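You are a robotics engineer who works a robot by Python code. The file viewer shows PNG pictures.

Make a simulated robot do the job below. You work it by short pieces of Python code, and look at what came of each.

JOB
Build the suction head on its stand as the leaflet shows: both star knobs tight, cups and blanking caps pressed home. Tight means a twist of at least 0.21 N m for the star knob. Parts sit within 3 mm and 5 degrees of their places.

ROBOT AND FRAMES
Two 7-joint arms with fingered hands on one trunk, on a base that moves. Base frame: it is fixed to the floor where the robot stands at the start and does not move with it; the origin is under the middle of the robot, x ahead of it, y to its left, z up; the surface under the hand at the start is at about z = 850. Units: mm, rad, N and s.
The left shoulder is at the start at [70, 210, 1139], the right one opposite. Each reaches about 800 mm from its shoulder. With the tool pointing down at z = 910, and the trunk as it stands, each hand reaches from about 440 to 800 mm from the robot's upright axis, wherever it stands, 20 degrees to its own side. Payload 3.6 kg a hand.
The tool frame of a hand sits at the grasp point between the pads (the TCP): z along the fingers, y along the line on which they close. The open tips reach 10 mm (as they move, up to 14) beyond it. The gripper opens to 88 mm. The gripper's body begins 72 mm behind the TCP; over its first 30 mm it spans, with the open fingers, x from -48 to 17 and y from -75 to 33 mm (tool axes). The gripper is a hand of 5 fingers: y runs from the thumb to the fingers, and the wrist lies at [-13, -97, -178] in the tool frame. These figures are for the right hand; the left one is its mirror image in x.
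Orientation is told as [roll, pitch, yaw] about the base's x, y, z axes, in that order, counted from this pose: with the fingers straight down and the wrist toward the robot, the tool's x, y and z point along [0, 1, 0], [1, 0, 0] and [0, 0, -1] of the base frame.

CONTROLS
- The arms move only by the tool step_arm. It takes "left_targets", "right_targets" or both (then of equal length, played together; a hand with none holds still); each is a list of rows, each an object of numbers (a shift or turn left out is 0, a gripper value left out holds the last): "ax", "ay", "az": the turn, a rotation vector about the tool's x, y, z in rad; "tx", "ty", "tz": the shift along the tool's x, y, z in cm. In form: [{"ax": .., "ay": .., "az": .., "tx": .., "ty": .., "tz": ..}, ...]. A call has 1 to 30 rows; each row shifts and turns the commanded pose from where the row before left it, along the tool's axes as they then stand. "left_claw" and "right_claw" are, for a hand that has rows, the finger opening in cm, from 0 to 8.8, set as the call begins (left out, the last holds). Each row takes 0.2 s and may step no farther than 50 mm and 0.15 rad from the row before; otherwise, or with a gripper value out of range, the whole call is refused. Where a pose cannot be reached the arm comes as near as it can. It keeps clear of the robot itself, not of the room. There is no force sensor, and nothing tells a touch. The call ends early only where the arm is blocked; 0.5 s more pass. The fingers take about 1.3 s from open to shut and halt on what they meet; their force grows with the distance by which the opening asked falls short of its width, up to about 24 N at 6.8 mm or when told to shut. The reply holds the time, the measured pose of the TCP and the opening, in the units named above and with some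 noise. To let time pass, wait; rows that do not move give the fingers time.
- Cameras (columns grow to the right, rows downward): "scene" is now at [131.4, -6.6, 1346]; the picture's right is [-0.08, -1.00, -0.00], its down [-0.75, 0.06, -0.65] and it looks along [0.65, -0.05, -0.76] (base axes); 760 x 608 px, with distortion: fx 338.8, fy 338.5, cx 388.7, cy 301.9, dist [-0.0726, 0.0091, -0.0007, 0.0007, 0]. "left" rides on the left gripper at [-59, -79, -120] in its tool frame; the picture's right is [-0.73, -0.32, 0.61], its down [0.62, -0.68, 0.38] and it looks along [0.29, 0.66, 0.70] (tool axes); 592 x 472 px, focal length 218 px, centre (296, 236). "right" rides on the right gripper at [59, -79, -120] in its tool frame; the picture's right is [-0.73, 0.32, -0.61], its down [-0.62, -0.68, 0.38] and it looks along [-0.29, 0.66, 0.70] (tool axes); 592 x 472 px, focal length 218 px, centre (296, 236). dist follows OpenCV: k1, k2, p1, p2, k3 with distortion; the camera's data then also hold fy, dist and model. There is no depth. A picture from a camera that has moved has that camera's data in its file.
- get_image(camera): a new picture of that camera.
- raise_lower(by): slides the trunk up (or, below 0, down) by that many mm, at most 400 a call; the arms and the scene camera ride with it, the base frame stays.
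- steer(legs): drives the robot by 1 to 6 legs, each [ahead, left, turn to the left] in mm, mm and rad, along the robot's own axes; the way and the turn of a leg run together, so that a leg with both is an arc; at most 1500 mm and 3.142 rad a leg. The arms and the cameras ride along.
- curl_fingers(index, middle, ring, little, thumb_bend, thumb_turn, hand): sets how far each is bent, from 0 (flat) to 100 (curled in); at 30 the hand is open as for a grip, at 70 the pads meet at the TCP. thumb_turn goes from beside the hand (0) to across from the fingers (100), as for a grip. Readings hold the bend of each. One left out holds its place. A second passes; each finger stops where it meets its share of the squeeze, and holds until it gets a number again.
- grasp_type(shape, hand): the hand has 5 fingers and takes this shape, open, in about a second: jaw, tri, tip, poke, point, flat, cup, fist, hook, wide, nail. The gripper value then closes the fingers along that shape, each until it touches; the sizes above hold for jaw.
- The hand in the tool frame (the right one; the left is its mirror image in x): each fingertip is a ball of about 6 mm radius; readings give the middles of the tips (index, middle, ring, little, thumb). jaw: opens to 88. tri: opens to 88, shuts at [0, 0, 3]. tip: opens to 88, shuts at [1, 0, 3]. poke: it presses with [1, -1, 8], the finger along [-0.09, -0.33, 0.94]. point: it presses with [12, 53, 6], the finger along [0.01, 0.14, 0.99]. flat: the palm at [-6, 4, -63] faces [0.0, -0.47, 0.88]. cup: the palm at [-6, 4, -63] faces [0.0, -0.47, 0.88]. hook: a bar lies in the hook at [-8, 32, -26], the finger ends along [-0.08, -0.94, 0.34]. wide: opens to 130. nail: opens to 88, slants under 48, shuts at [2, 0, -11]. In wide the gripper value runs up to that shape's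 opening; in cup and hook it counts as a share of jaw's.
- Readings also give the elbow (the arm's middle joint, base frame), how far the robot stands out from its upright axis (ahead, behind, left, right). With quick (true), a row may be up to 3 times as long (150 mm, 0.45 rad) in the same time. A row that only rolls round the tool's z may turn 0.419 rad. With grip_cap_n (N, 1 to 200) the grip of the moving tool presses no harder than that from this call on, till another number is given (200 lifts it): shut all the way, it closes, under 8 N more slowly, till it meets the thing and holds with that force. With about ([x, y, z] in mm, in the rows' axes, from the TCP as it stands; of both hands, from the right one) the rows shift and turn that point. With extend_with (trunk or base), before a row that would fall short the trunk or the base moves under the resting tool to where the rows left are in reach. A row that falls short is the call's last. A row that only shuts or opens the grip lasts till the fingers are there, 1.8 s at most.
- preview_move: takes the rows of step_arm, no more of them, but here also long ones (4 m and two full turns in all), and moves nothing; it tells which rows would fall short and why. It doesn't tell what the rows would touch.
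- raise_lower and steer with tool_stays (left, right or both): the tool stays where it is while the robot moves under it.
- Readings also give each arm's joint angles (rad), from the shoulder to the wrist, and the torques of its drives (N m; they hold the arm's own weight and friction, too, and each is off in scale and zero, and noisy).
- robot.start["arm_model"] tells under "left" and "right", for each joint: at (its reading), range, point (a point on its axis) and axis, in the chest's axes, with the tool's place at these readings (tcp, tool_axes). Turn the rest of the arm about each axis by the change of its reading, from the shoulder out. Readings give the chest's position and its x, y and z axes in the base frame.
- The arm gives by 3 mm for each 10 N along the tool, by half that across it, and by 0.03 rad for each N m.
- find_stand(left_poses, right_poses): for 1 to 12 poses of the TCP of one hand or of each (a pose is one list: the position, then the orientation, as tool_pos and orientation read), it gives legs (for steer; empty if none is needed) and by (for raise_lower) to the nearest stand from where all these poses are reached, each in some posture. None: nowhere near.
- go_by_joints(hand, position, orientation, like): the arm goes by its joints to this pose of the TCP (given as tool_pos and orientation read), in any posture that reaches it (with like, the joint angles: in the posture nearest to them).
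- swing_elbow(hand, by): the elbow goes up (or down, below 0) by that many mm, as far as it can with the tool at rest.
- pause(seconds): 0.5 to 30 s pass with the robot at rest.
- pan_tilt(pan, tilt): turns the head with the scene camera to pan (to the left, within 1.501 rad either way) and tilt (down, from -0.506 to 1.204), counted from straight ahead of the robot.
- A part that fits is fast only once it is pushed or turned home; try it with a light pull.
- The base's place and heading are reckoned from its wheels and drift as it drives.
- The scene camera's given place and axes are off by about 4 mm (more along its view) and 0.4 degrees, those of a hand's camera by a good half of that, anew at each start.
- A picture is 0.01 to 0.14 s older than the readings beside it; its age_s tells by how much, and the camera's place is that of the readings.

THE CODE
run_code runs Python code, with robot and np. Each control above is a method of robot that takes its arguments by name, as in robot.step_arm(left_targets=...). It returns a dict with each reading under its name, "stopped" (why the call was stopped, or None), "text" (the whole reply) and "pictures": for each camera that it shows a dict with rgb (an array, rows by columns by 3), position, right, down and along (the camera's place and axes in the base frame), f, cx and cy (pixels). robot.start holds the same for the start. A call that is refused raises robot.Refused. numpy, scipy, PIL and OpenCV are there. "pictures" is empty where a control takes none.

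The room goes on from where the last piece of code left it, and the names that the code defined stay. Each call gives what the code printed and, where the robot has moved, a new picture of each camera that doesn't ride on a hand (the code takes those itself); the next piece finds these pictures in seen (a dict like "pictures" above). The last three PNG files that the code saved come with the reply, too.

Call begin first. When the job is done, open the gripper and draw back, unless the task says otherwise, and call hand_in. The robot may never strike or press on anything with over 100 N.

Request:
begin()

```text
The code runs in /workdir/runs/start0.
time_s: 0.0
left_tool_pos: [455.2, 112.6, 1200.9]
left_orientation: [-0.005, 0.002, 0.002]
left_width: 87.9
left_shape: jaw
left_bend: [30.0, 30.0, 30.0, 30.0, 30.0, 97.0]
left_fingertips: [[-4.5, 48.7, 2.1], [9.2, 51.2, 2.6], [22.7, 49.9, 0.0], [36.0, 48.2, -16.3], [-0.3, -50.1, 1.2]]
left_joint angles: [2.491, 0.696, -1.836, 1.951, 1.733, -1.412, 1.216]
left_joint torques: [11.01, -2.68, 4.07, -2.55, -0.49, 0.23, 0.0]
left_elbow: [229.3, 387.3, 1333.7]
right_tool_pos: [493.8, -280.7, 1195.5]
right_orientation: [0.0, 0.0, 0.0]
right_width: 87.5
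right_shape: jaw
right_bend: [30.0, 30.0, 30.0, 30.0, 30.0, 97.0]
right_fingertips: [[4.8, 49.2, 1.9], [-8.5, 50.3, 2.7], [-22.9, 49.2, 0.1], [-36.7, 48.7, -16.5], [-0.1, -50.4, 1.2]]
right_joint angles: [-0.257, 2.238, 0.646, 1.84, 1.885, -1.133, 0.677]
right_joint torques: [8.41, 7.38, 5.22, -3.68, -0.25, 0.46, -0.04]
right_elbow: [146.5, -439.3, 1330.1]
trunk travel left (down, up): [-675.0, 265.0]
robot x, y, heading: [2.4, -4.6, 0.002]
stands out: [558.0, 267.0, 453.0, 520.0]
chest position: [2.1, -0.7, 1139.9]
chest axes: [[1.0, 0.0, -0.0022], [0.0, 1.0, 0.0005], [0.0022, -0.0005, 1.0]]
head pan, tilt: [-0.075, 0.857]
at 0 s; pictures: scene
```

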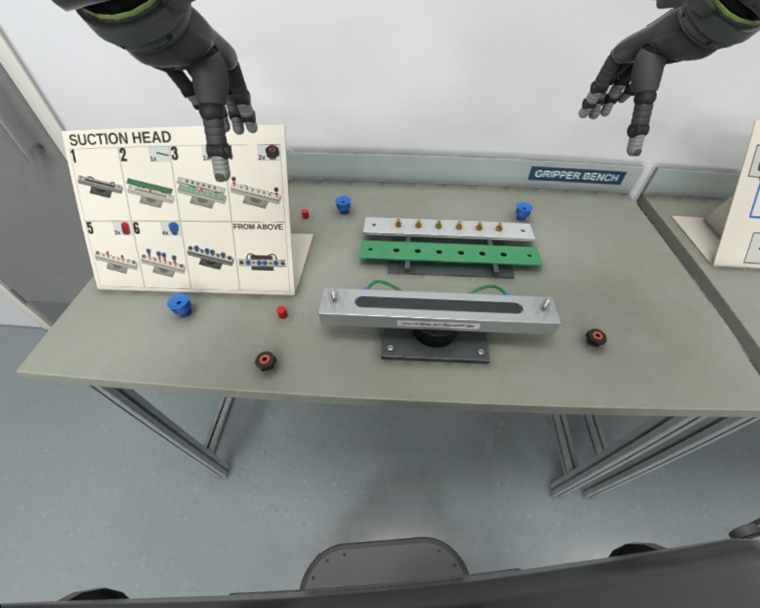

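```python
from PIL import Image
import cv2, os
print(robot.start.keys())
print(robot.start['text'] if 'text' in robot.start else '')
print(robot.start['arm_model'])
s=robot.start['pictures']['scene']
print({k:v for k,v in s.items() if k!='rgb'})
def save(im,name,crop=None,scale=1):
    a=im['rgb'] if isinstance(im,dict) else im
    if crop: a=a[crop[1]:crop[3],crop[0]:crop[2]]
    if scale!=1: a=cv2.resize(a,None,fx=scale,fy=scale,interpolation=cv2.INTER_CUBIC)
    Image.fromarray(a).save(name)
save(s,'a.png',(50,110,320,310),4)
L=robot.get_image(camera='left'); R=robot.get_image(camera='right')
print(L.keys(), L['text'])
save(L['pictures']['left'],'l.png',scale=2); save(R['pictures']['right'],'r.png',scale=2)
```

```text
dict_keys(['stopped', 'text', 'time_s', 'left_tool_pos', 'left_orientation', 'left_width', 'left_shape', 'left_bend', 'left_fingertips', 'left_joint angles', 'left_joint torques', 'left_elbow', 'right_tool_pos', 'right_orientation', 'right_width', 'right_shape', 'right_bend', 'right_fingertips', 'right_joint angles', 'right_joint torques', 'right_elbow', 'trunk travel left (down, up)', 'robot x, y, heading', 'stands out', 'chest position', 'chest axes', 'head pan, tilt', 'pictures', 'arm_model'])
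time_s: 0.0
left_tool_pos: [455.2, 112.6, 1200.9]
left_orientation: [-0.005, 0.002, 0.002]
left_width: 87.9
left_shape: jaw
left_bend: [30.0, 30.0, 30.0, 30.0, 30.0, 97.0]
left_fingertips: [[-4.5, 48.7, 2.1], [9.2, 51.2, 2.6], [22.7, 49.9, 0.0], [36.0, 48.2, -16.3], [-0.3, -50.1, 1.2]]
left_joint angles: [2.491, 0.696, -1.836, 1.951, 1.733, -1.412, 1.216]
left_joint torques: [11.01, -2.68, 4.07, -2.55, -0.49, 0.23, 0.0]
left_elbow: [229.3, 387.3, 1333.7]
right_tool_pos: [493.8, -280.7, 1195.5]
right_orientation: [0.0, 0.0, 0.0]
right_width: 87.5
right_shape: jaw
right_bend: [30.0, 30.0, 30.0, 30.0, 30.0, 97.0]
right_fingertips: [[4.8, 49.2, 1.9], [-8.5, 50.3, 2.7], [-22.9, 49.2, 0.1], [-36.7, 48.7, -16.5], [-0.1, -50.4, 1.2]]
right_joint angles: [-0.257, 2.238, 0.646, 1.84, 1.885, -1.133, 0.677]
right_joint torques: [8.41, 7.38, 5.22, -3.68, -0.25, 0.46, -0.04]
right_elbow: [146.5, -439.3, 1330.1]
trunk travel left (down, up): [-675.0, 265.0]
robot x, y, heading: [2.4, -4.6, 0.002]
stands out: [558.0, 267.0, 453.0, 520.0]
chest position: [2.1, -0.7, 1139.9]
chest axes: [[1.0, 0.0, -0.0022], [0.0, 1.0, 0.0005], [0.0022, -0.0005, 1.0]]
head pan, tilt: [-0.075, 0.857]
{'left': {'at': [2.48971, 0.69569, -1.83644, 1.95093, 1.73398, -1.41162, 1.21737], 'range': [[-1.15192, 2.96706], [-0.40143, 2.56563], [-2.56563, 2.56563], [0.03491, 2.51327], [-2.86234, 2.86234], [-1.41372, 1.41372], [-3.00197, 3.00197]], 'point': [[67.5, 142.9, 0.2], [67.5, 210.8, 0.2], [110.2, 269.9, 56.4], [226.9, 386.0, 197.3], [280.2, 309.1, 225.2], [353.3, 125.8, 241.8], [386.6, 125.7, 197.9]], 'axis': [[0.0, -1.0, 0.0005], [-0.7963, 0.0003, 0.6049], [-0.4643, -0.6412, -0.6109], [0.6665, 0.2012, -0.7178], [-0.3693, 0.9255, -0.0835], [-0.7472, -0.3492, -0.5654], [-0.6041, 0.0021, 0.7969]], 'slides': [False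, False, False, False, False, False, False], 'tcp': [450.7, 112.7, 64.3], 'tool_axes': [[-0.0013, 1.0, -0.0036], [1.0, 0.0013, 0.0028], [0.0028, -0.0036, -1.0]]}, 'right': {'at': [-0.25691, 2.23838, 0.64525, 1.83888, 1.88513, -1.13202, 0.67789], 'range': [[-1.15192, 2.96706], [-0.40143, 2.56563], [-2.56563, 2.56563], [0.03491, 2.51327], [-2.86234, 2.86234], [-1.41372, 1.41372], [-3.00197, 3.00197]], 'point': [[67.5, -141.8, 0.4], [67.5, -209.7, 0.4], [81.9, -282.0, 55.6], [141.3, -439.7, 191.7], [228.9, -406.0, 218.7], [391.1, -293.7, 236.1], [424.3, -293.8, 192.3]], 'axis': [[0.0, -1.0, 0.0005], [-0.9677, 0.0001, 0.2519], [0.156, -0.785, 0.5995], [-0.424, 0.495, 0.7585], [0.819, 0.5671, 0.0877], [0.4989, -0.7791, 0.3796], [0.6046, -0.0009, -0.7965]], 'slides': [False, False, False, False, False, False, False], 'tcp': [488.6, -281.3, 58.6], 'tool_axes': [[0.0008, 1.0, -0.0005], [1.0, -0.0008, 0.0035], [0.0035, -0.0005, -1.0]]}}
{'position': array([ 131.4,   -6.6, 1346. ]), 'right': array([-7.560e-02, -9.971e-01, -3.000e-04]), 'down': array([-0.7548,  0.0575, -0.6534]), 'along': array([ 0.6516, -0.0492, -0.757 ]), 'f': 338.8, 'cx': 388.7, 'cy': 301.9, 'fy': 338.5, 'dist': array([-0.0726,  0.0091, -0.0007,  0.0007,  0.    ]), 'model': 'radial', 'age_s': 0.037}
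dict_keys(['stopped', 'text', 'taken', 'pictures']) taken
at 0 s; pictures: a.png, l.png, r.png
```

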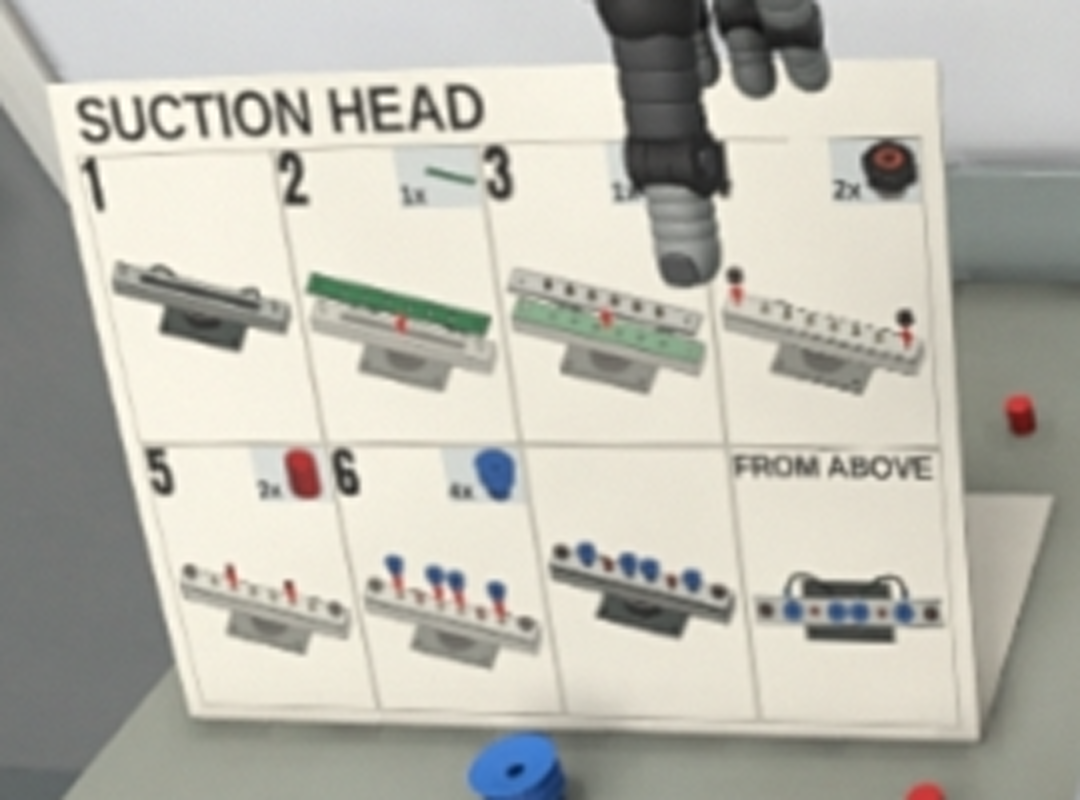

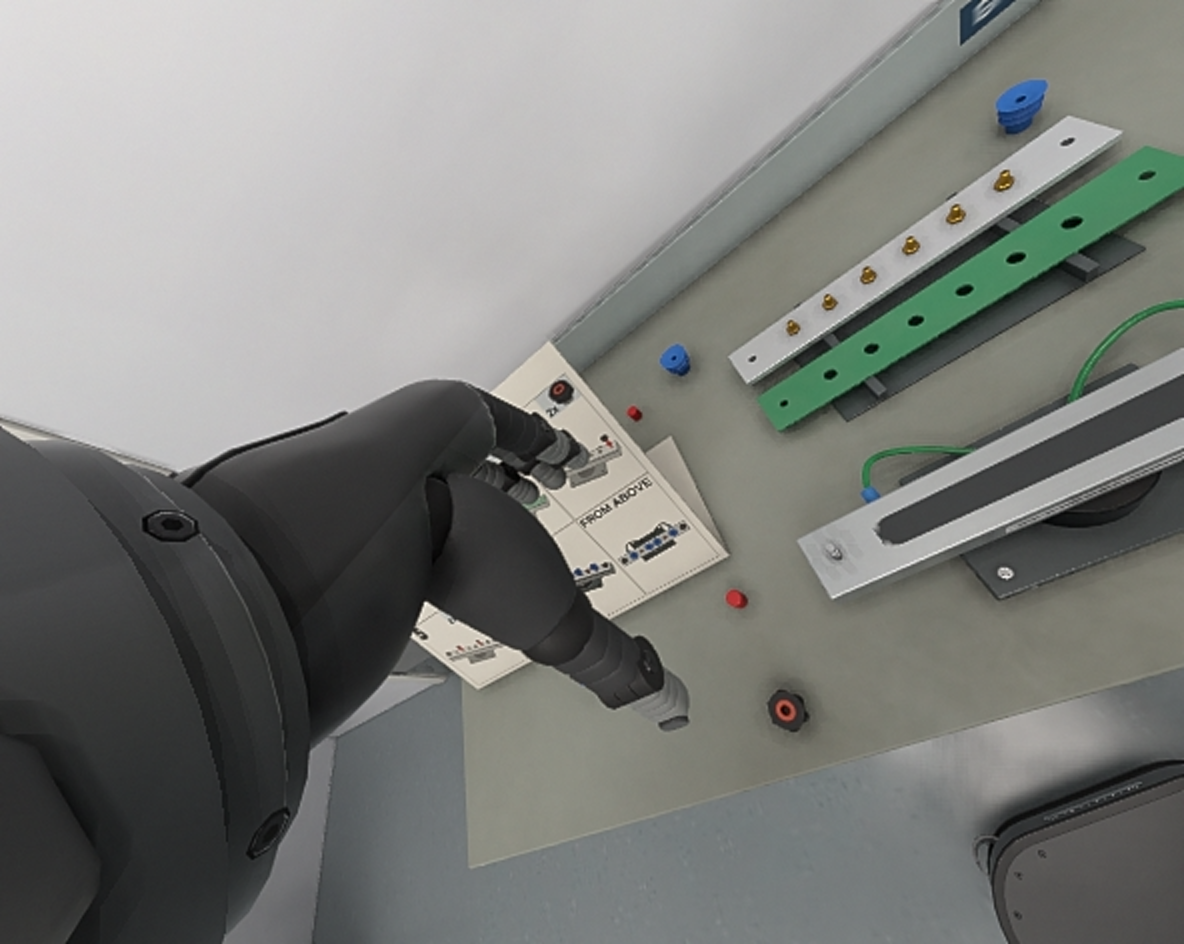

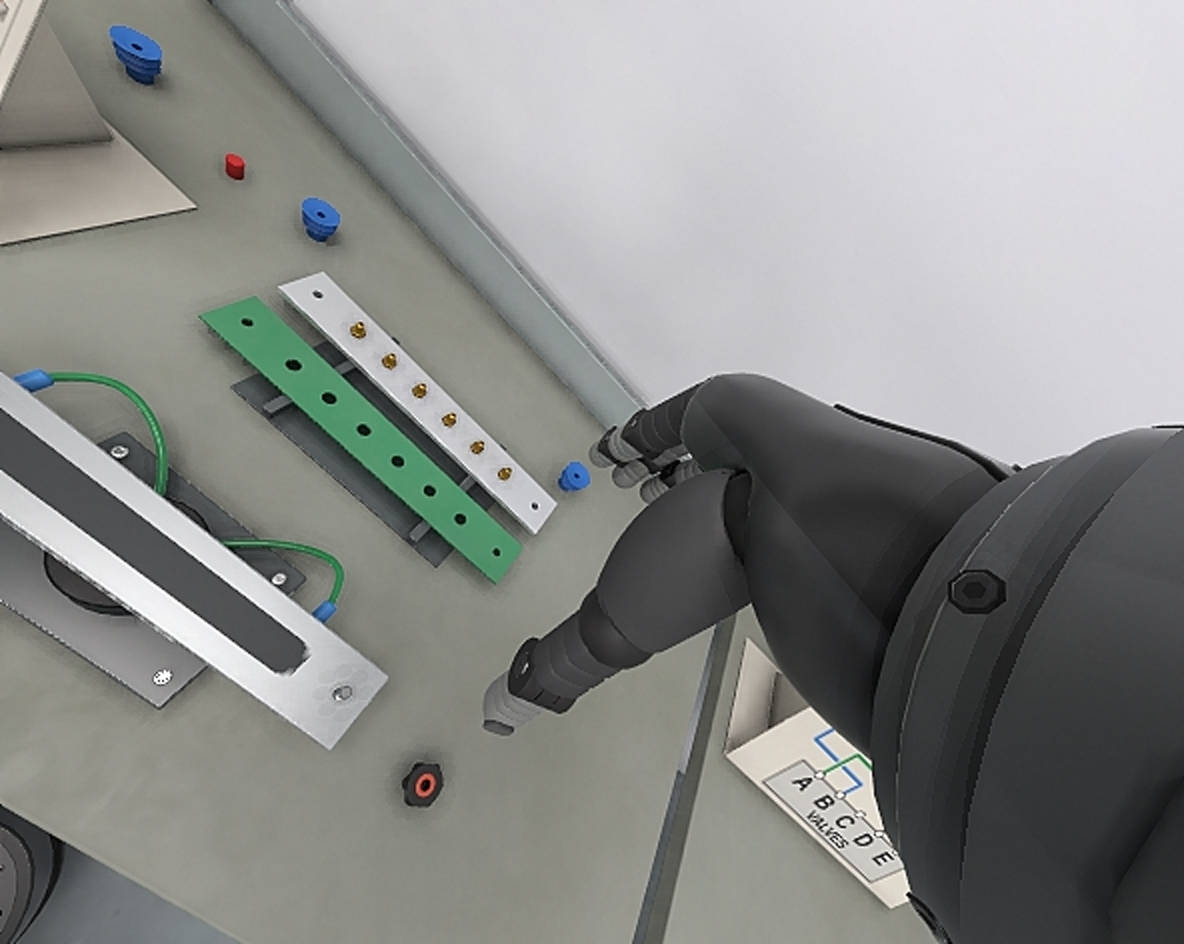

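```python
from scipy.spatial.transform import Rotation as Rot
import time, pickle
np.set_printoptions(precision=2,suppress=True,linewidth=160)
R0=np.array([[0,1,0],[1,0,0],[0,0,-1.]]).T
def o2R(o): return Rot.from_euler('xyz',o).as_matrix()@R0
def R2o(R): return Rot.from_matrix(R@R0.T).as_euler('xyz')
def Kmat(c): return np.array([[c['f'],0,c['cx']],[0,c.get('fy',c['f']),c['cy']],[0,0,1.]])
def camR(c):
    M=np.array([c['right'],c['down'],c['along']],float).T
    U,_,Vt=np.linalg.svd(M); return U@Vt
def ray(c,uv):
    d=c.get('dist',None)
    p=cv2.undistortPoints(np.array([[uv]],float),Kmat(c),None if d is None else np.array(d,float))[0,0]
    v=camR(c)@np.array([p[0],p[1],1.]); return np.array(c['position'],float),v/np.linalg.norm(v)
def onz(c,uv,z):
    o,v=ray(c,uv); return o+v*(z-o[2])/v[2]
def proj(c,P):
    P=np.atleast_2d(np.array(P,float)); Q=(P-np.array(c['position']))@camR(c)
    d=c.get('dist',None)
    uv,_=cv2.projectPoints(Q,np.zeros(3),np.zeros(3),Kmat(c),np.zeros(5) if d is None else np.array(d,float))
    return uv[:,0,:]
def tri(obs):
    A=np.zeros((3,3));b=np.zeros(3)
    for c,uv in obs:
        o,v=ray(c,uv); M=np.eye(3)-np.outer(v,v); A+=M;b+=M@o
    P=np.linalg.solve(A,b)
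    return P,[float(np.round(np.linalg.norm(proj(c,P)[0]-uv),1)) for c,uv in obs]
S0=s;L0=L['pictures']['left'];R0p=R['pictures']['right']
print({k:v for k,v in L0.items() if k!='rgb'})
h=lambda u,v:((u+.5)/2-.5,(v+.5)/2-.5)
pts={'knobL':[(S0,(265,360)),(L0,h(785,710))],
'knobR':[(S0,(596,337)),(R0p,h(425,785))],
'cupA':[(S0,(343,200)),(L0,h(674,357)),(R0p,h(321,214))],
'cupB':[(S0,(524,206)),(L0,h(1021,98)),(R0p,h(576,475))],
'capA':[(S0,(305,211)),(L0,h(633,410)),(R0p,h(235,160))],
'capB':[(S0,(282,310)),(L0,h(736,597))],
'gaskL':[(S0,(370,249)),(L0,h(784,403)),(R0p,h(247,322))],
'gaskR':[(S0,(530,255)),(L0,h(1146,176)),(R0p,h(496,552))],
'plateL':[(S0,(373,224)),(L0,h(752,358)),(R0p,h(318,294))],
'plateR':[(S0,(523,231)),(L0,h(1067,142)),(R0p,h(534,506))],
'studL':[(S0,(333,291)),(L0,h(828,546))],
'studR':[(S0,(549,300)),(R0p,h(345,692))],
}
for k,v in pts.items(): print(k,*tri(v))
print(onz(S0,(180,301),875), onz(R0p,h(137,47),875))
save(s,'a.png',(290,180,640,400),4)
```

```text
{'position': array([ 376.2,   52.2, 1323.4]), 'right': array([-0.32, -0.73, -0.6 ]), 'down': array([-0.68,  0.62, -0.38]), 'along': array([ 0.66,  0.29, -0.7 ]), 'f': 218.2, 'cx': 296.0, 'cy': 236.0, 'age_s': 0.021}
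knobL [430.66 171.64 871.02] [1.0, 0.9]
knobR [ 431.88 -392.02  870.83] [0.3, 0.3]
cupA [849.    45.84 892.04] [2.0, 0.5, 1.8]
cupB [ 787.67 -376.22  897.31] [1.1, 1.4, 0.7]
capA [839.52 138.97 875.21] [1.6, 0.9, 1.1]
capB [535.12 156.06 871.76] [1.3, 1.1]
gaskL [684.44 -11.24 876.44] [1.3, 0.5, 1.2]
gaskR [ 639.38 -341.15  878.31] [0.8, 1.4, 0.2]
plateL [762.33 -22.3  882.44] [1.8, 0.7, 1.5]
plateR [ 716.64 -352.45  882.21] [0.3, 0.4, 0.1]
studL [501.32  53.24 950.92] [0.6, 0.7]
studR [ 452.95 -280.05  955.32] [0.5, 0.6]
[568.86 357.2  875.  ] [869.01 272.54 875.  ]
at 0 s; pictures: a.png
```

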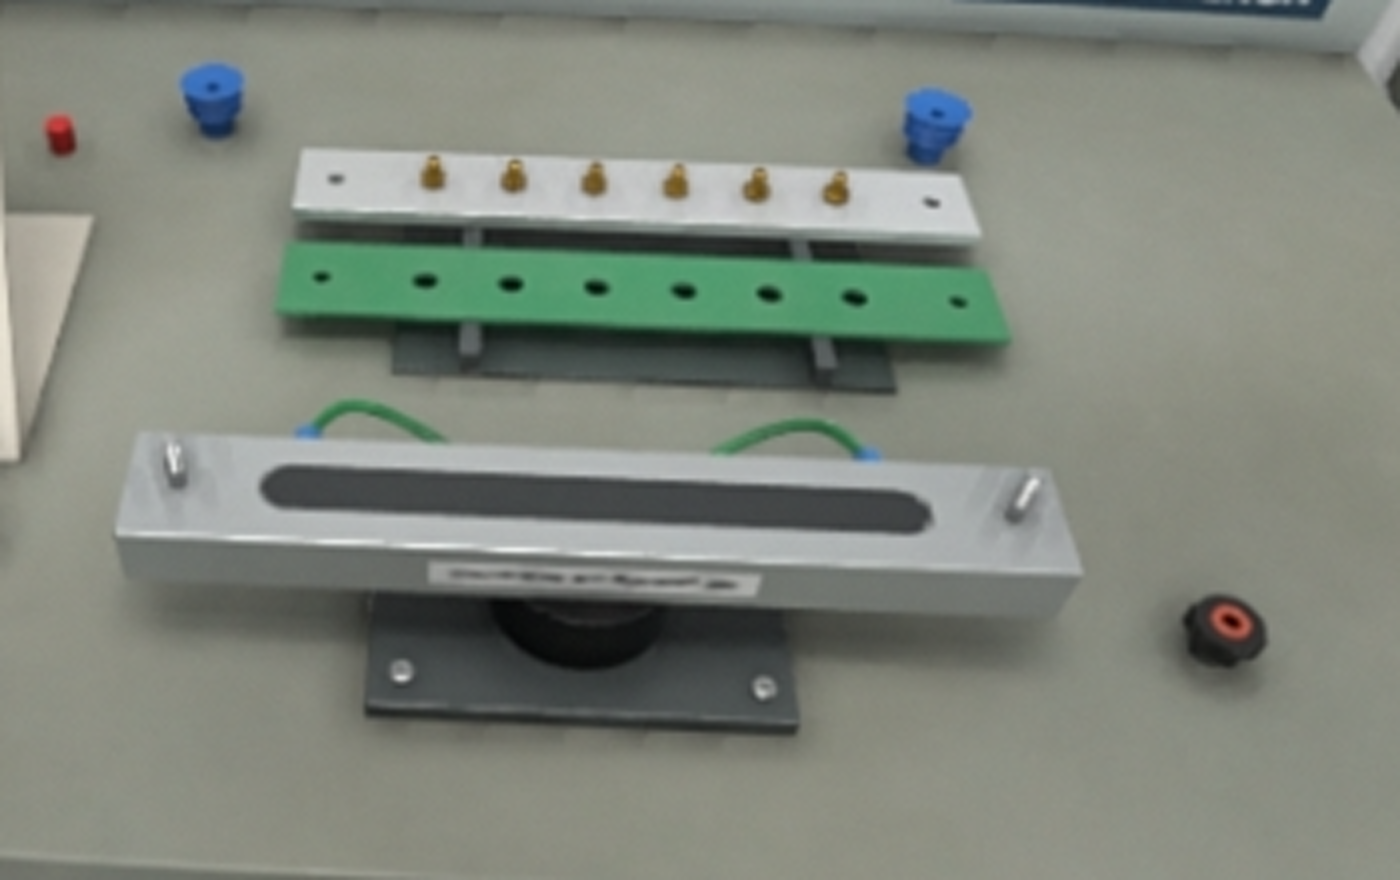

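```python
last=dict(robot.start)
cmd={}
def upd(r):
    global last
    if 'left_tool_pos' in r or 'right_tool_pos' in r: last.update({k:v for k,v in r.items() if k!='pictures'})
    if r.get('stopped'): print('STOPPED:',r['stopped'])
    return r
def meas(hd): return np.array(last[hd+'_tool_pos'],float),o2R(last[hd+'_orientation'])
def sync(hd=None):
    for x in ([hd] if hd else ['left','right']): cmd[x]=meas(x)
sync()
def rows_to(p0,Ra,p1,Rb,step=30,astep=0.12,n=None):
    rv=Rot.from_matrix(Ra.T@Rb).as_rotvec()
    if n is None: n=int(max(1,np.ceil(np.linalg.norm(p1-p0)/step-1e-9),np.ceil(np.linalg.norm(rv)/astep-1e-9)))
    rows=[];R=Ra.copy();dR=Rot.from_rotvec(rv/n).as_matrix()
    for i in range(n):
        t=R.T@(p1-p0)/n/10
        rows.append(dict(tx=float(t[0]),ty=float(t[1]),tz=float(t[2]),ax=float(rv[0]/n),ay=float(rv[1]/n),az=float(rv[2]/n)))
        R=R@dR
    return rows
def show(hd):
    p,R=meas(hd); pc,Rc=cmd[hd]
    print(hd,'pos',p,'ori',np.array(last[hd+'_orientation']).round(3).tolist(),'w',last[hd+'_width'],'err',p-pc,(Rot.from_matrix(R@Rc.T).as_rotvec()*1000).round(0))
def move(hd,p=None,o=None,claw=None,step=30,astep=0.12,d=None,R=None,quiet=False,**kw):
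    p0,Ra=cmd[hd]
    p1=p0.copy() if p is None else np.array(p,float)
    if d is not None: p1=p1+np.array(d,float)
    Rb=R if R is not None else (Ra if o is None else o2R(o))
    rows=rows_to(p0,Ra,p1,Rb,step,astep)
    for i in range(0,len(rows),30):
        a={hd+'_targets':rows[i:i+30]}
        if claw is not None and i==0: a[hd+'_claw']=claw/10
        r=upd(robot.step_arm(**a,**kw))
        if r.get('stopped'):
            print(r['text'][:600]); sync(hd); show(hd); return r
    cmd[hd]=(p1,Rb)
    if not quiet: show(hd)
    return r
def pic(cam):
    c=robot.get_image(camera=cam)['pictures'][cam]
    c['state']={k:v for k,v in last.items() if k not in('text','arm_model','pictures')}
    return c
def prev(hd,p,o):
    p0,Ra=cmd[hd]
    rows=rows_to(p0,Ra,np.array(p,float),o2R(o),50,0.15)
    if len(rows)>30: rows=rows_to(p0,Ra,np.array(p,float),o2R(o),n=30)
    r=robot.preview_move(**{hd+'_targets':rows}); print(r['text']); return r
print([onz(S0,uv,850) for uv in [(18,373),(380,400),(750,416),(97,290),(293,294),(313,234),(640,196),(290,178)]])
print(tri([(S0,(285,125)),(L0,h(552,342))]),tri([(S0,(293,294)),(L0,h(729,556))]))
prev('left',[470,300,1130],[0,0,0.5])
```

```text
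[array([441.27, 629.61, 850.  ]), array([358.18, -10.05, 850.  ]), array([ 272.17, -598.07,  850.  ]), array([637.82, 574.28, 850.  ]), array([593.4, 149.2, 850. ]), array([782.88, 123.19, 850.  ]), array([ 897.93, -775.36,  850.  ]), array([1052.58,  210.31,  850.  ])]
(array([ 695.7,  114.3, 1134. ]), [0.7, 0.7]) (array([576.26, 140.18, 869.02]), [1.7, 1.4])
every row is in reach
left fingertips at the last pose, as now bent (base frame): [[515.0, 319.0, 1129.0], [509.0, 331.0, 1128.0], [503.0, 344.0, 1131.0], [495.0, 354.0, 1147.0], [426.0, 276.0, 1130.0]]
at 0 s; pictures: scene
```

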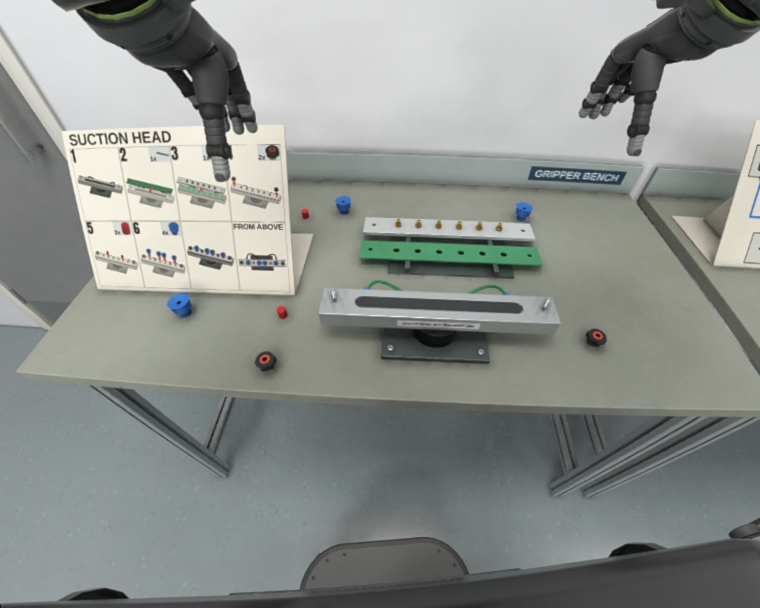

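```python
move('left',[480,330,1130],[0,0,0.55])
c=pic('left'); L1=c
save(c,'l.png',scale=2)
print(last['left_joint angles'])
```

```text
left pos [ 480.9  329.7 1130.9] ori [0.002, 0.002, 0.549] w 87.9 err [ 0.9 -0.3  0.9] [ 1.  3. -1.]
[2.737, 1.052, -2.409, 2.009, 1.491, -1.419, 1.321]
at 2 s; pictures: scene, l.png
```

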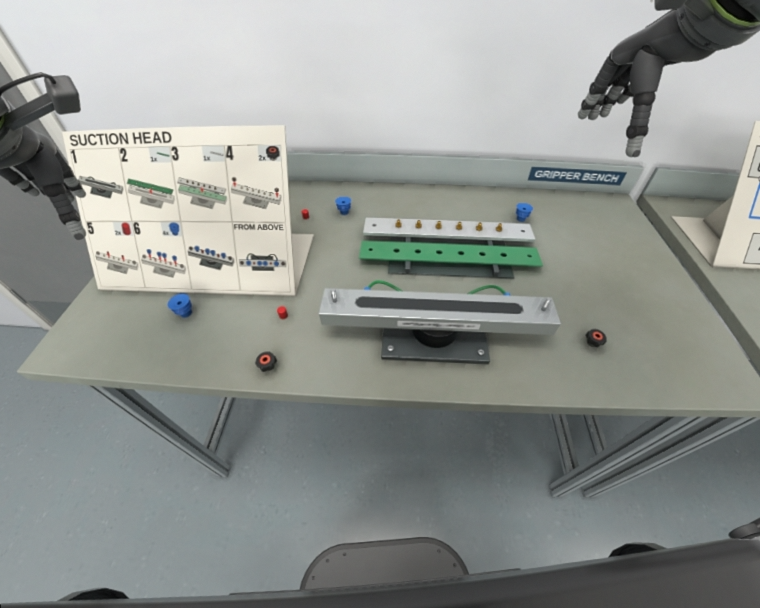

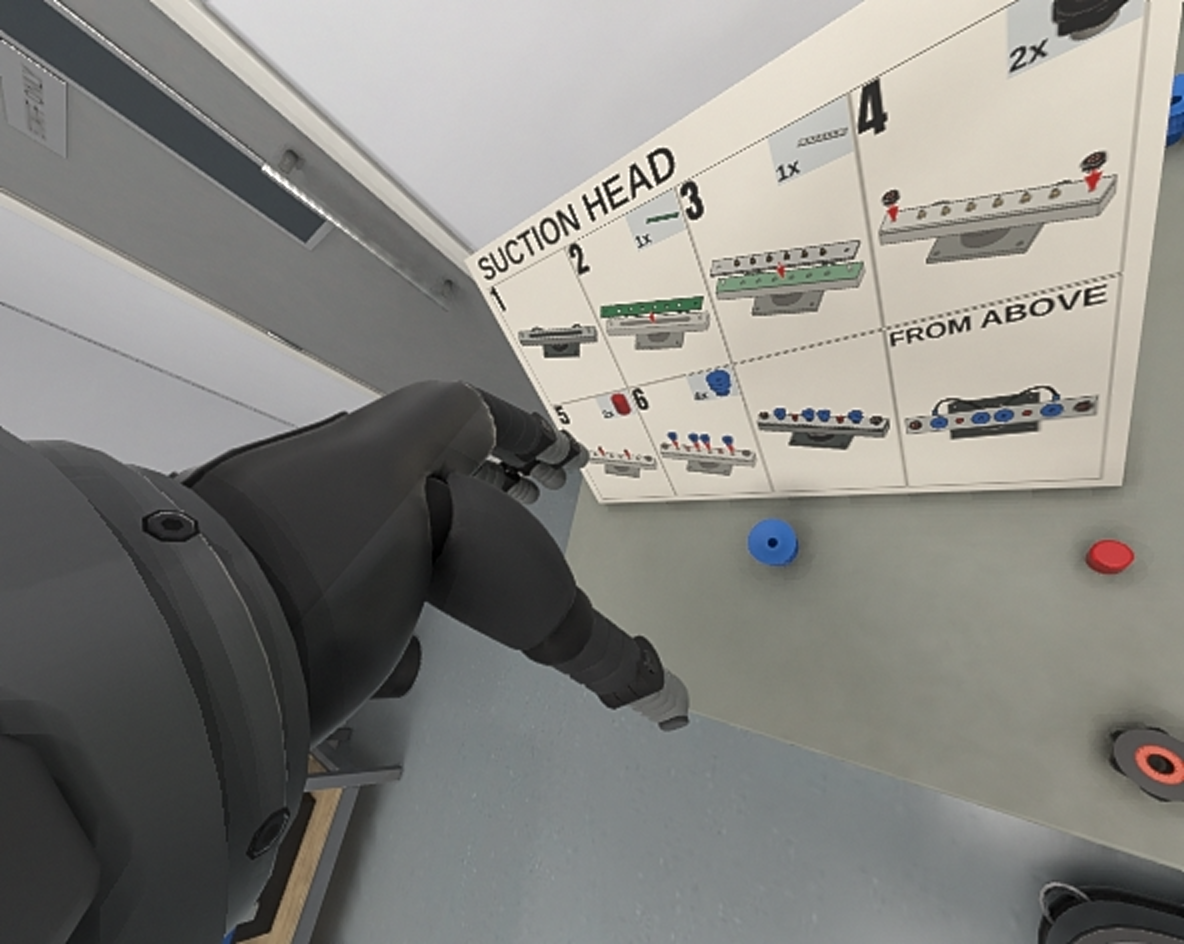

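```python
for i in range(4):
    r=upd(robot.pause(seconds=0.5)); c=pic('right')
    p,R=meas('right')
    print(p,last['right_orientation'],c['position'],(c['along']*1000).round(1),R.T@(c['position']-p),last['chest position'],last['robot x, y, heading'])
for i in range(3):
    c=pic('right'); print(c['position'],(c['along']*1000).round(1))
prev('left',[480,100,1080],[0,0,-0.14])
prev('right',[520,-330,1060],[0,0,-0.14])
```

```text
[ 494.1 -280.9 1195.5] [0.0, 0.002, 0.0] [ 415.1 -222.4 1315.2] [ 654.8 -289.7 -698.2] [  58.5   -79.24 -119.54] [3.0, 0.6, 1140.2] [2.4, -4.6, 0.002]
[ 494.1 -281.  1195.6] [0.0, 0.002, 0.0] [ 415.1 -222.5 1315.2] [ 654.8 -289.7 -698.1] [  58.5   -79.24 -119.44] [3.0, 0.6, 1140.2] [2.4, -4.6, 0.002]
[ 494.1 -281.  1195.5] [0.0, 0.002, 0.0] [ 415.1 -222.5 1315.2] [ 654.8 -289.7 -698.2] [  58.5   -79.24 -119.54] [3.0, 0.6, 1140.2] [2.4, -4.6, 0.002]
[ 494.1 -281.  1195.5] [0.0, 0.002, 0.0] [ 415.  -222.5 1315.2] [ 654.7 -289.7 -698.2] [  58.5   -79.34 -119.54] [3.0, 0.6, 1140.2] [2.4, -4.6, 0.002]
[ 415.  -222.5 1315.2] [ 654.7 -289.7 -698.2]
[ 415.  -222.5 1315.2] [ 654.7 -289.7 -698.2]
[ 415.  -222.5 1315.2] [ 654.7 -289.7 -698.2]
every row is in reach
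left fingertips at the last pose, as now bent (base frame): [[528.0, 88.0, 1079.0], [530.0, 101.0, 1078.0], [532.0, 115.0, 1081.0], [532.0, 128.0, 1097.0], [430.0, 107.0, 1080.0]]
every row is in reach
right fingertips at the last pose, as now bent (base frame): [[568.0, -333.0, 1058.0], [567.0, -347.0, 1057.0], [565.0, -361.0, 1060.0], [561.0, -373.0, 1076.0], [469.0, -324.0, 1059.0]]
at 4 s; pictures: scene
```

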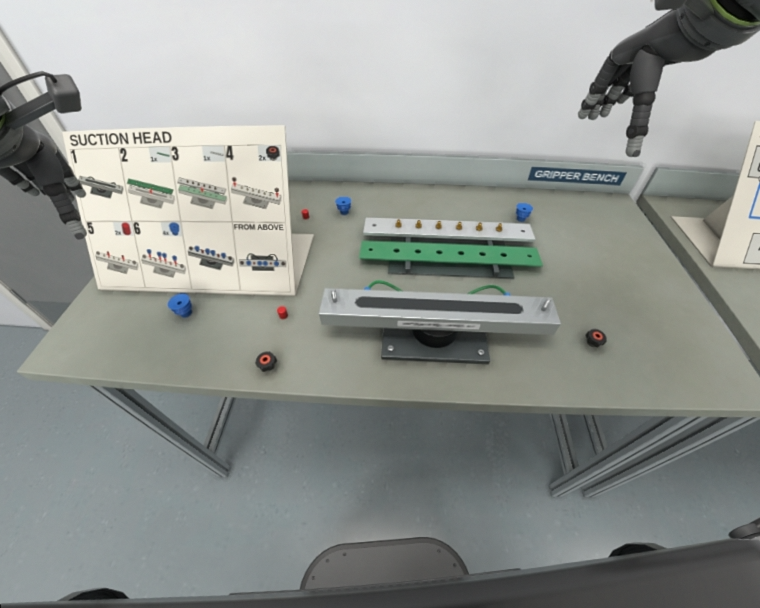

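```python
views=[]
def snap(hd,name=None):
    upd(robot.pause(seconds=0.5))
    c=pic(hd); c['cam']=hd; views.append(c)
    if name: save(c,name,scale=2)
    return c
move('left',[480,110,1130],[0,0,0])
move('left',[500,50,1010],[0,0,-0.14]); snap('left','a.png')
move('right',[470,-290,1010],[0,0,-0.14]); snap('right','b.png')
move('right',[660,-320,1000],[0,0,-0.14]); snap('right','c.png')
```

```text
left pos [ 479.3  108.4 1131. ] ori [0.0, 0.0, -0.002] w 87.9 err [-0.7 -1.6  1. ] [ 0.  0. -2.]
left pos [ 500.2   49.8 1012.3] ori [0.003, -0.003, -0.143] w 87.9 err [ 0.2 -0.2  2.3] [ 3. -3. -3.]
right pos [ 468.5 -289.9 1010.2] ori [0.004, 0.003, -0.137] w 87.5 err [-1.5  0.1  0.2] [4. 2. 3.]
right pos [ 659.  -321.6 1000.2] ori [0.006, 0.007, -0.138] w 87.5 err [-1.  -1.6  0.2] [7. 6. 2.]
at 15 s; pictures: scene, a.png, b.png, c.png
```

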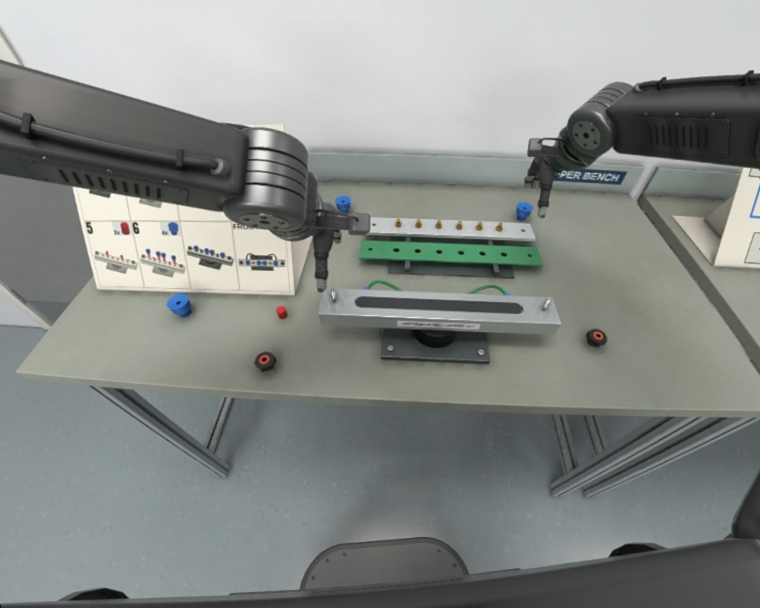

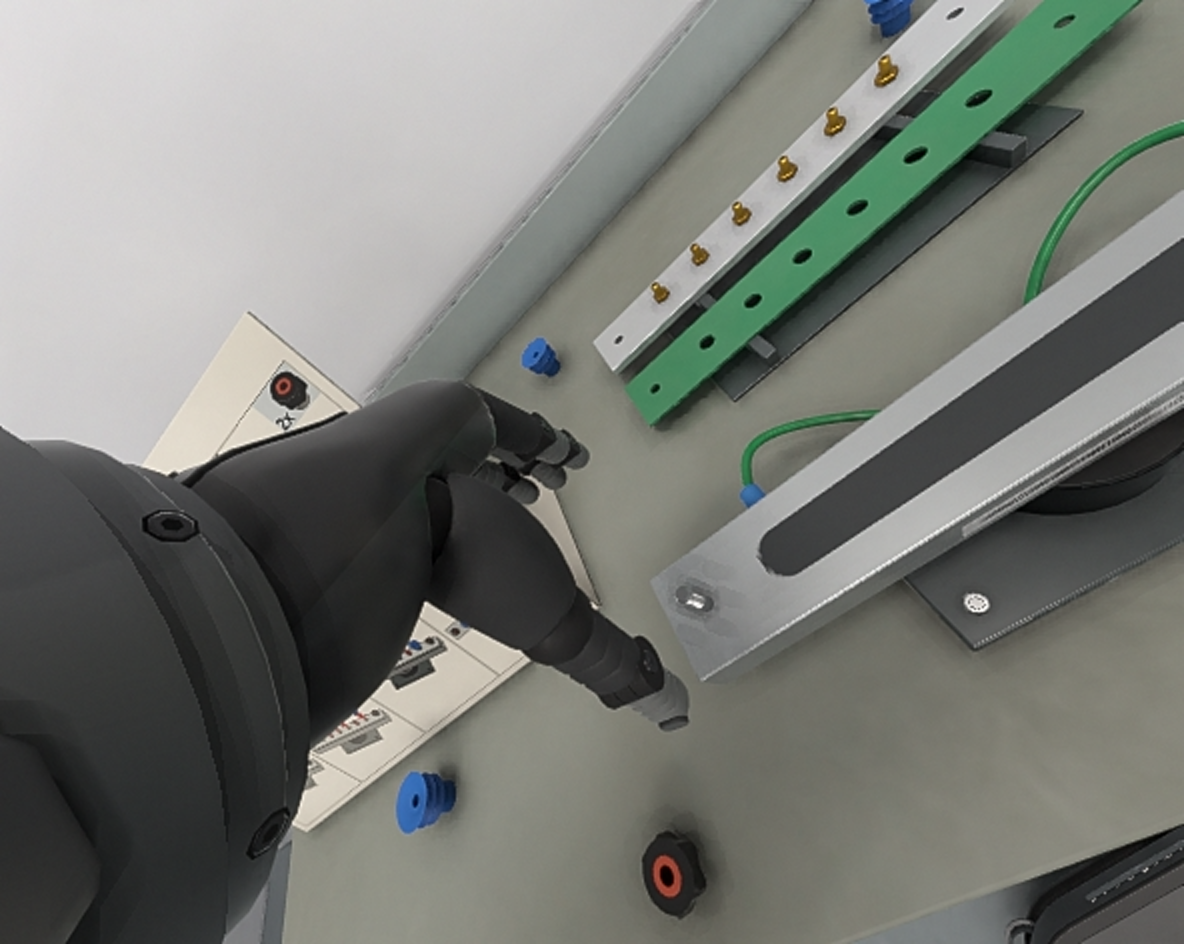

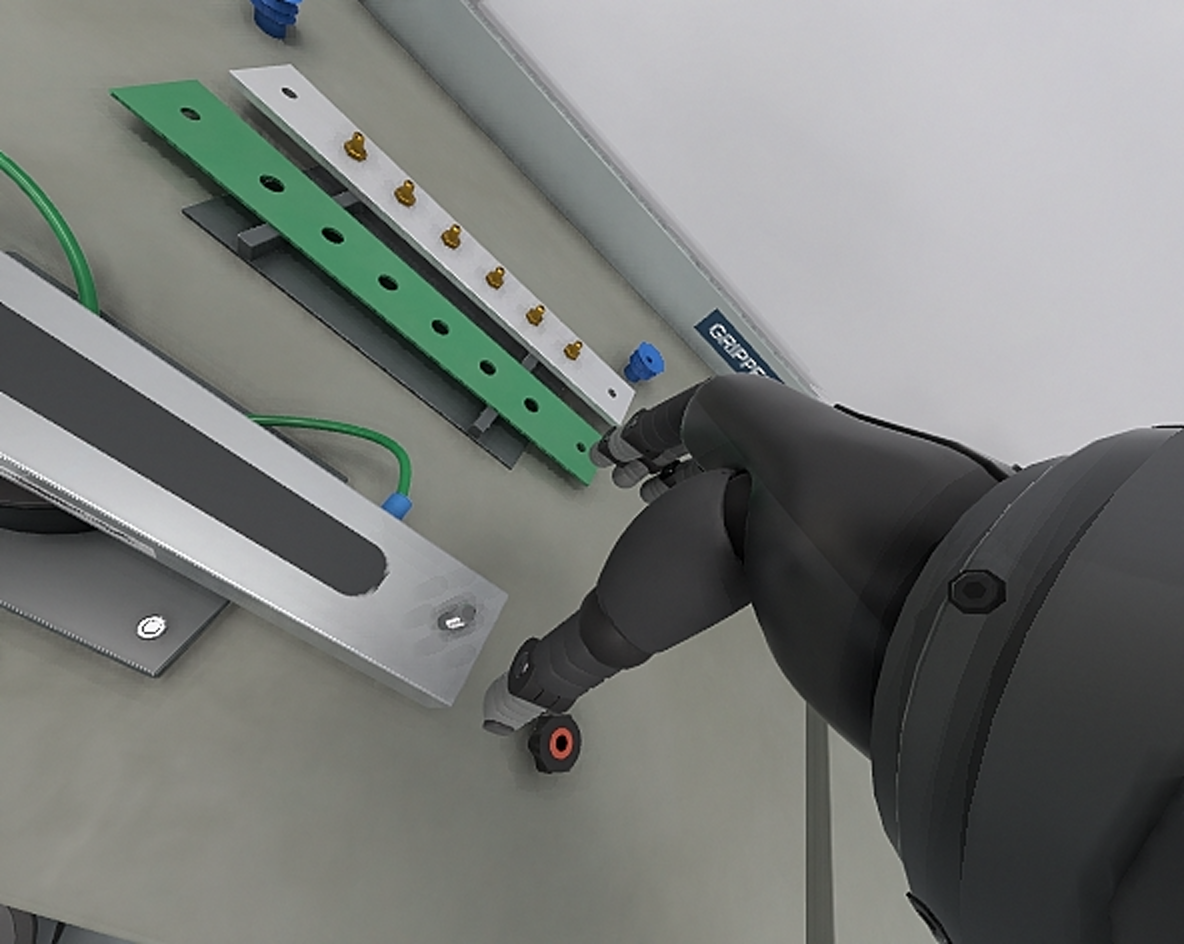

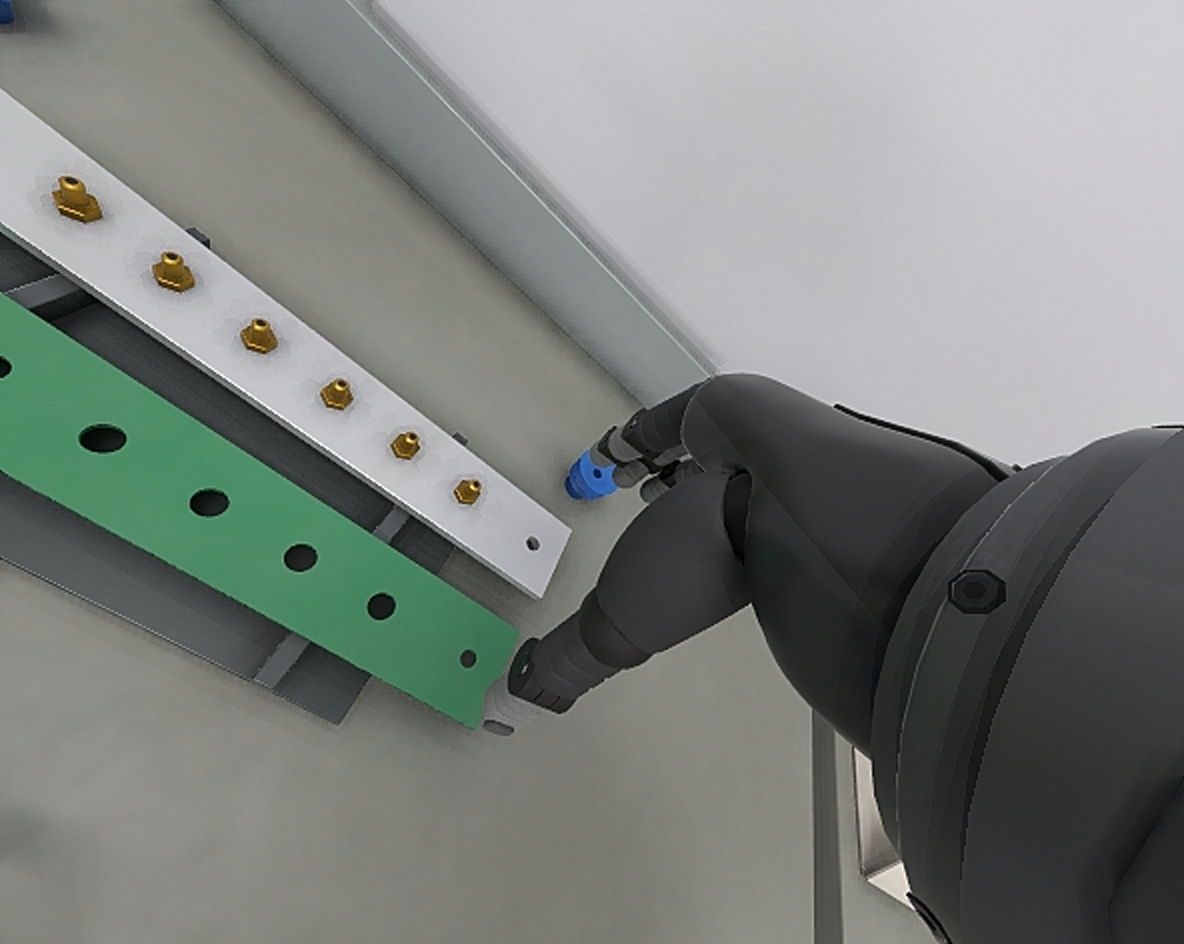

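```python
move('right',[560,-330,1050],[0,0,-0.6]); snap('right')
move('right',[500,-400,1050],[0,0,0.3]); snap('right')
move('left',[520,-60,1010],[0,0,-0.14]); snap('left')
move('left',[560,-50,1020],[0,0,-0.8]); snap('left','a.png')
move('left',[620,-110,1000],[0,0,-0.5]); snap('left')
move('left',[470,-20,1060],[0,-0.3,0.2]); snap('left')
move('left',[470,50,1000],[0,0,-0.7]); snap('left','b.png')
move('left',[450,200,1100],[0,0,0.0]); snap('left')
print(last['left_joint angles'],last['left_elbow'])
```

```text
right pos [ 558.8 -331.3 1051. ] ori [0.003, 0.001, -0.599] w 87.5 err [-1.2 -1.3  1. ] [ 3. -1.  1.]
right pos [ 498.9 -401.1 1049.7] ori [-0.001, 0.001, 0.302] w 87.5 err [-1.1 -1.1 -0.3] [-1.  1.  2.]
left pos [ 518.1  -61.3 1011.1] ori [0.003, -0.003, -0.141] w 87.9 err [-1.9 -1.3  1.1] [ 3. -3. -1.]
left pos [ 561.   -50.9 1021.6] ori [0.002, 0.0, -0.8] w 87.9 err [ 1.  -0.9  1.6] [ 1. -1. -0.]
left pos [ 618.6 -110.  1000.8] ori [0.003, 0.006, -0.499] w 87.9 err [-1.4  0.   0.8] [6. 4. 1.]
left pos [ 468.   -19.7 1060.5] ori [0.001, -0.3, 0.198] w 87.9 err [-2.   0.3  0.5] [ 1.  0. -2.]
left pos [ 469.3   50.2 1000.7] ori [0.004, -0.001, -0.703] w 87.9 err [-0.7  0.2  0.7] [ 2. -3. -3.]
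left pos [ 449.3  200.3 1101.1] ori [-0.005, -0.004, -0.003] w 87.9 err [-0.7  0.3  1.1] [-5. -4. -3.]
[2.559, 1.005, -2.169, 2.241, 1.518, -1.213, 1.19] [183.3, 455.3, 1284.5]
at 34 s; pictures: scene, a.png, b.png
```

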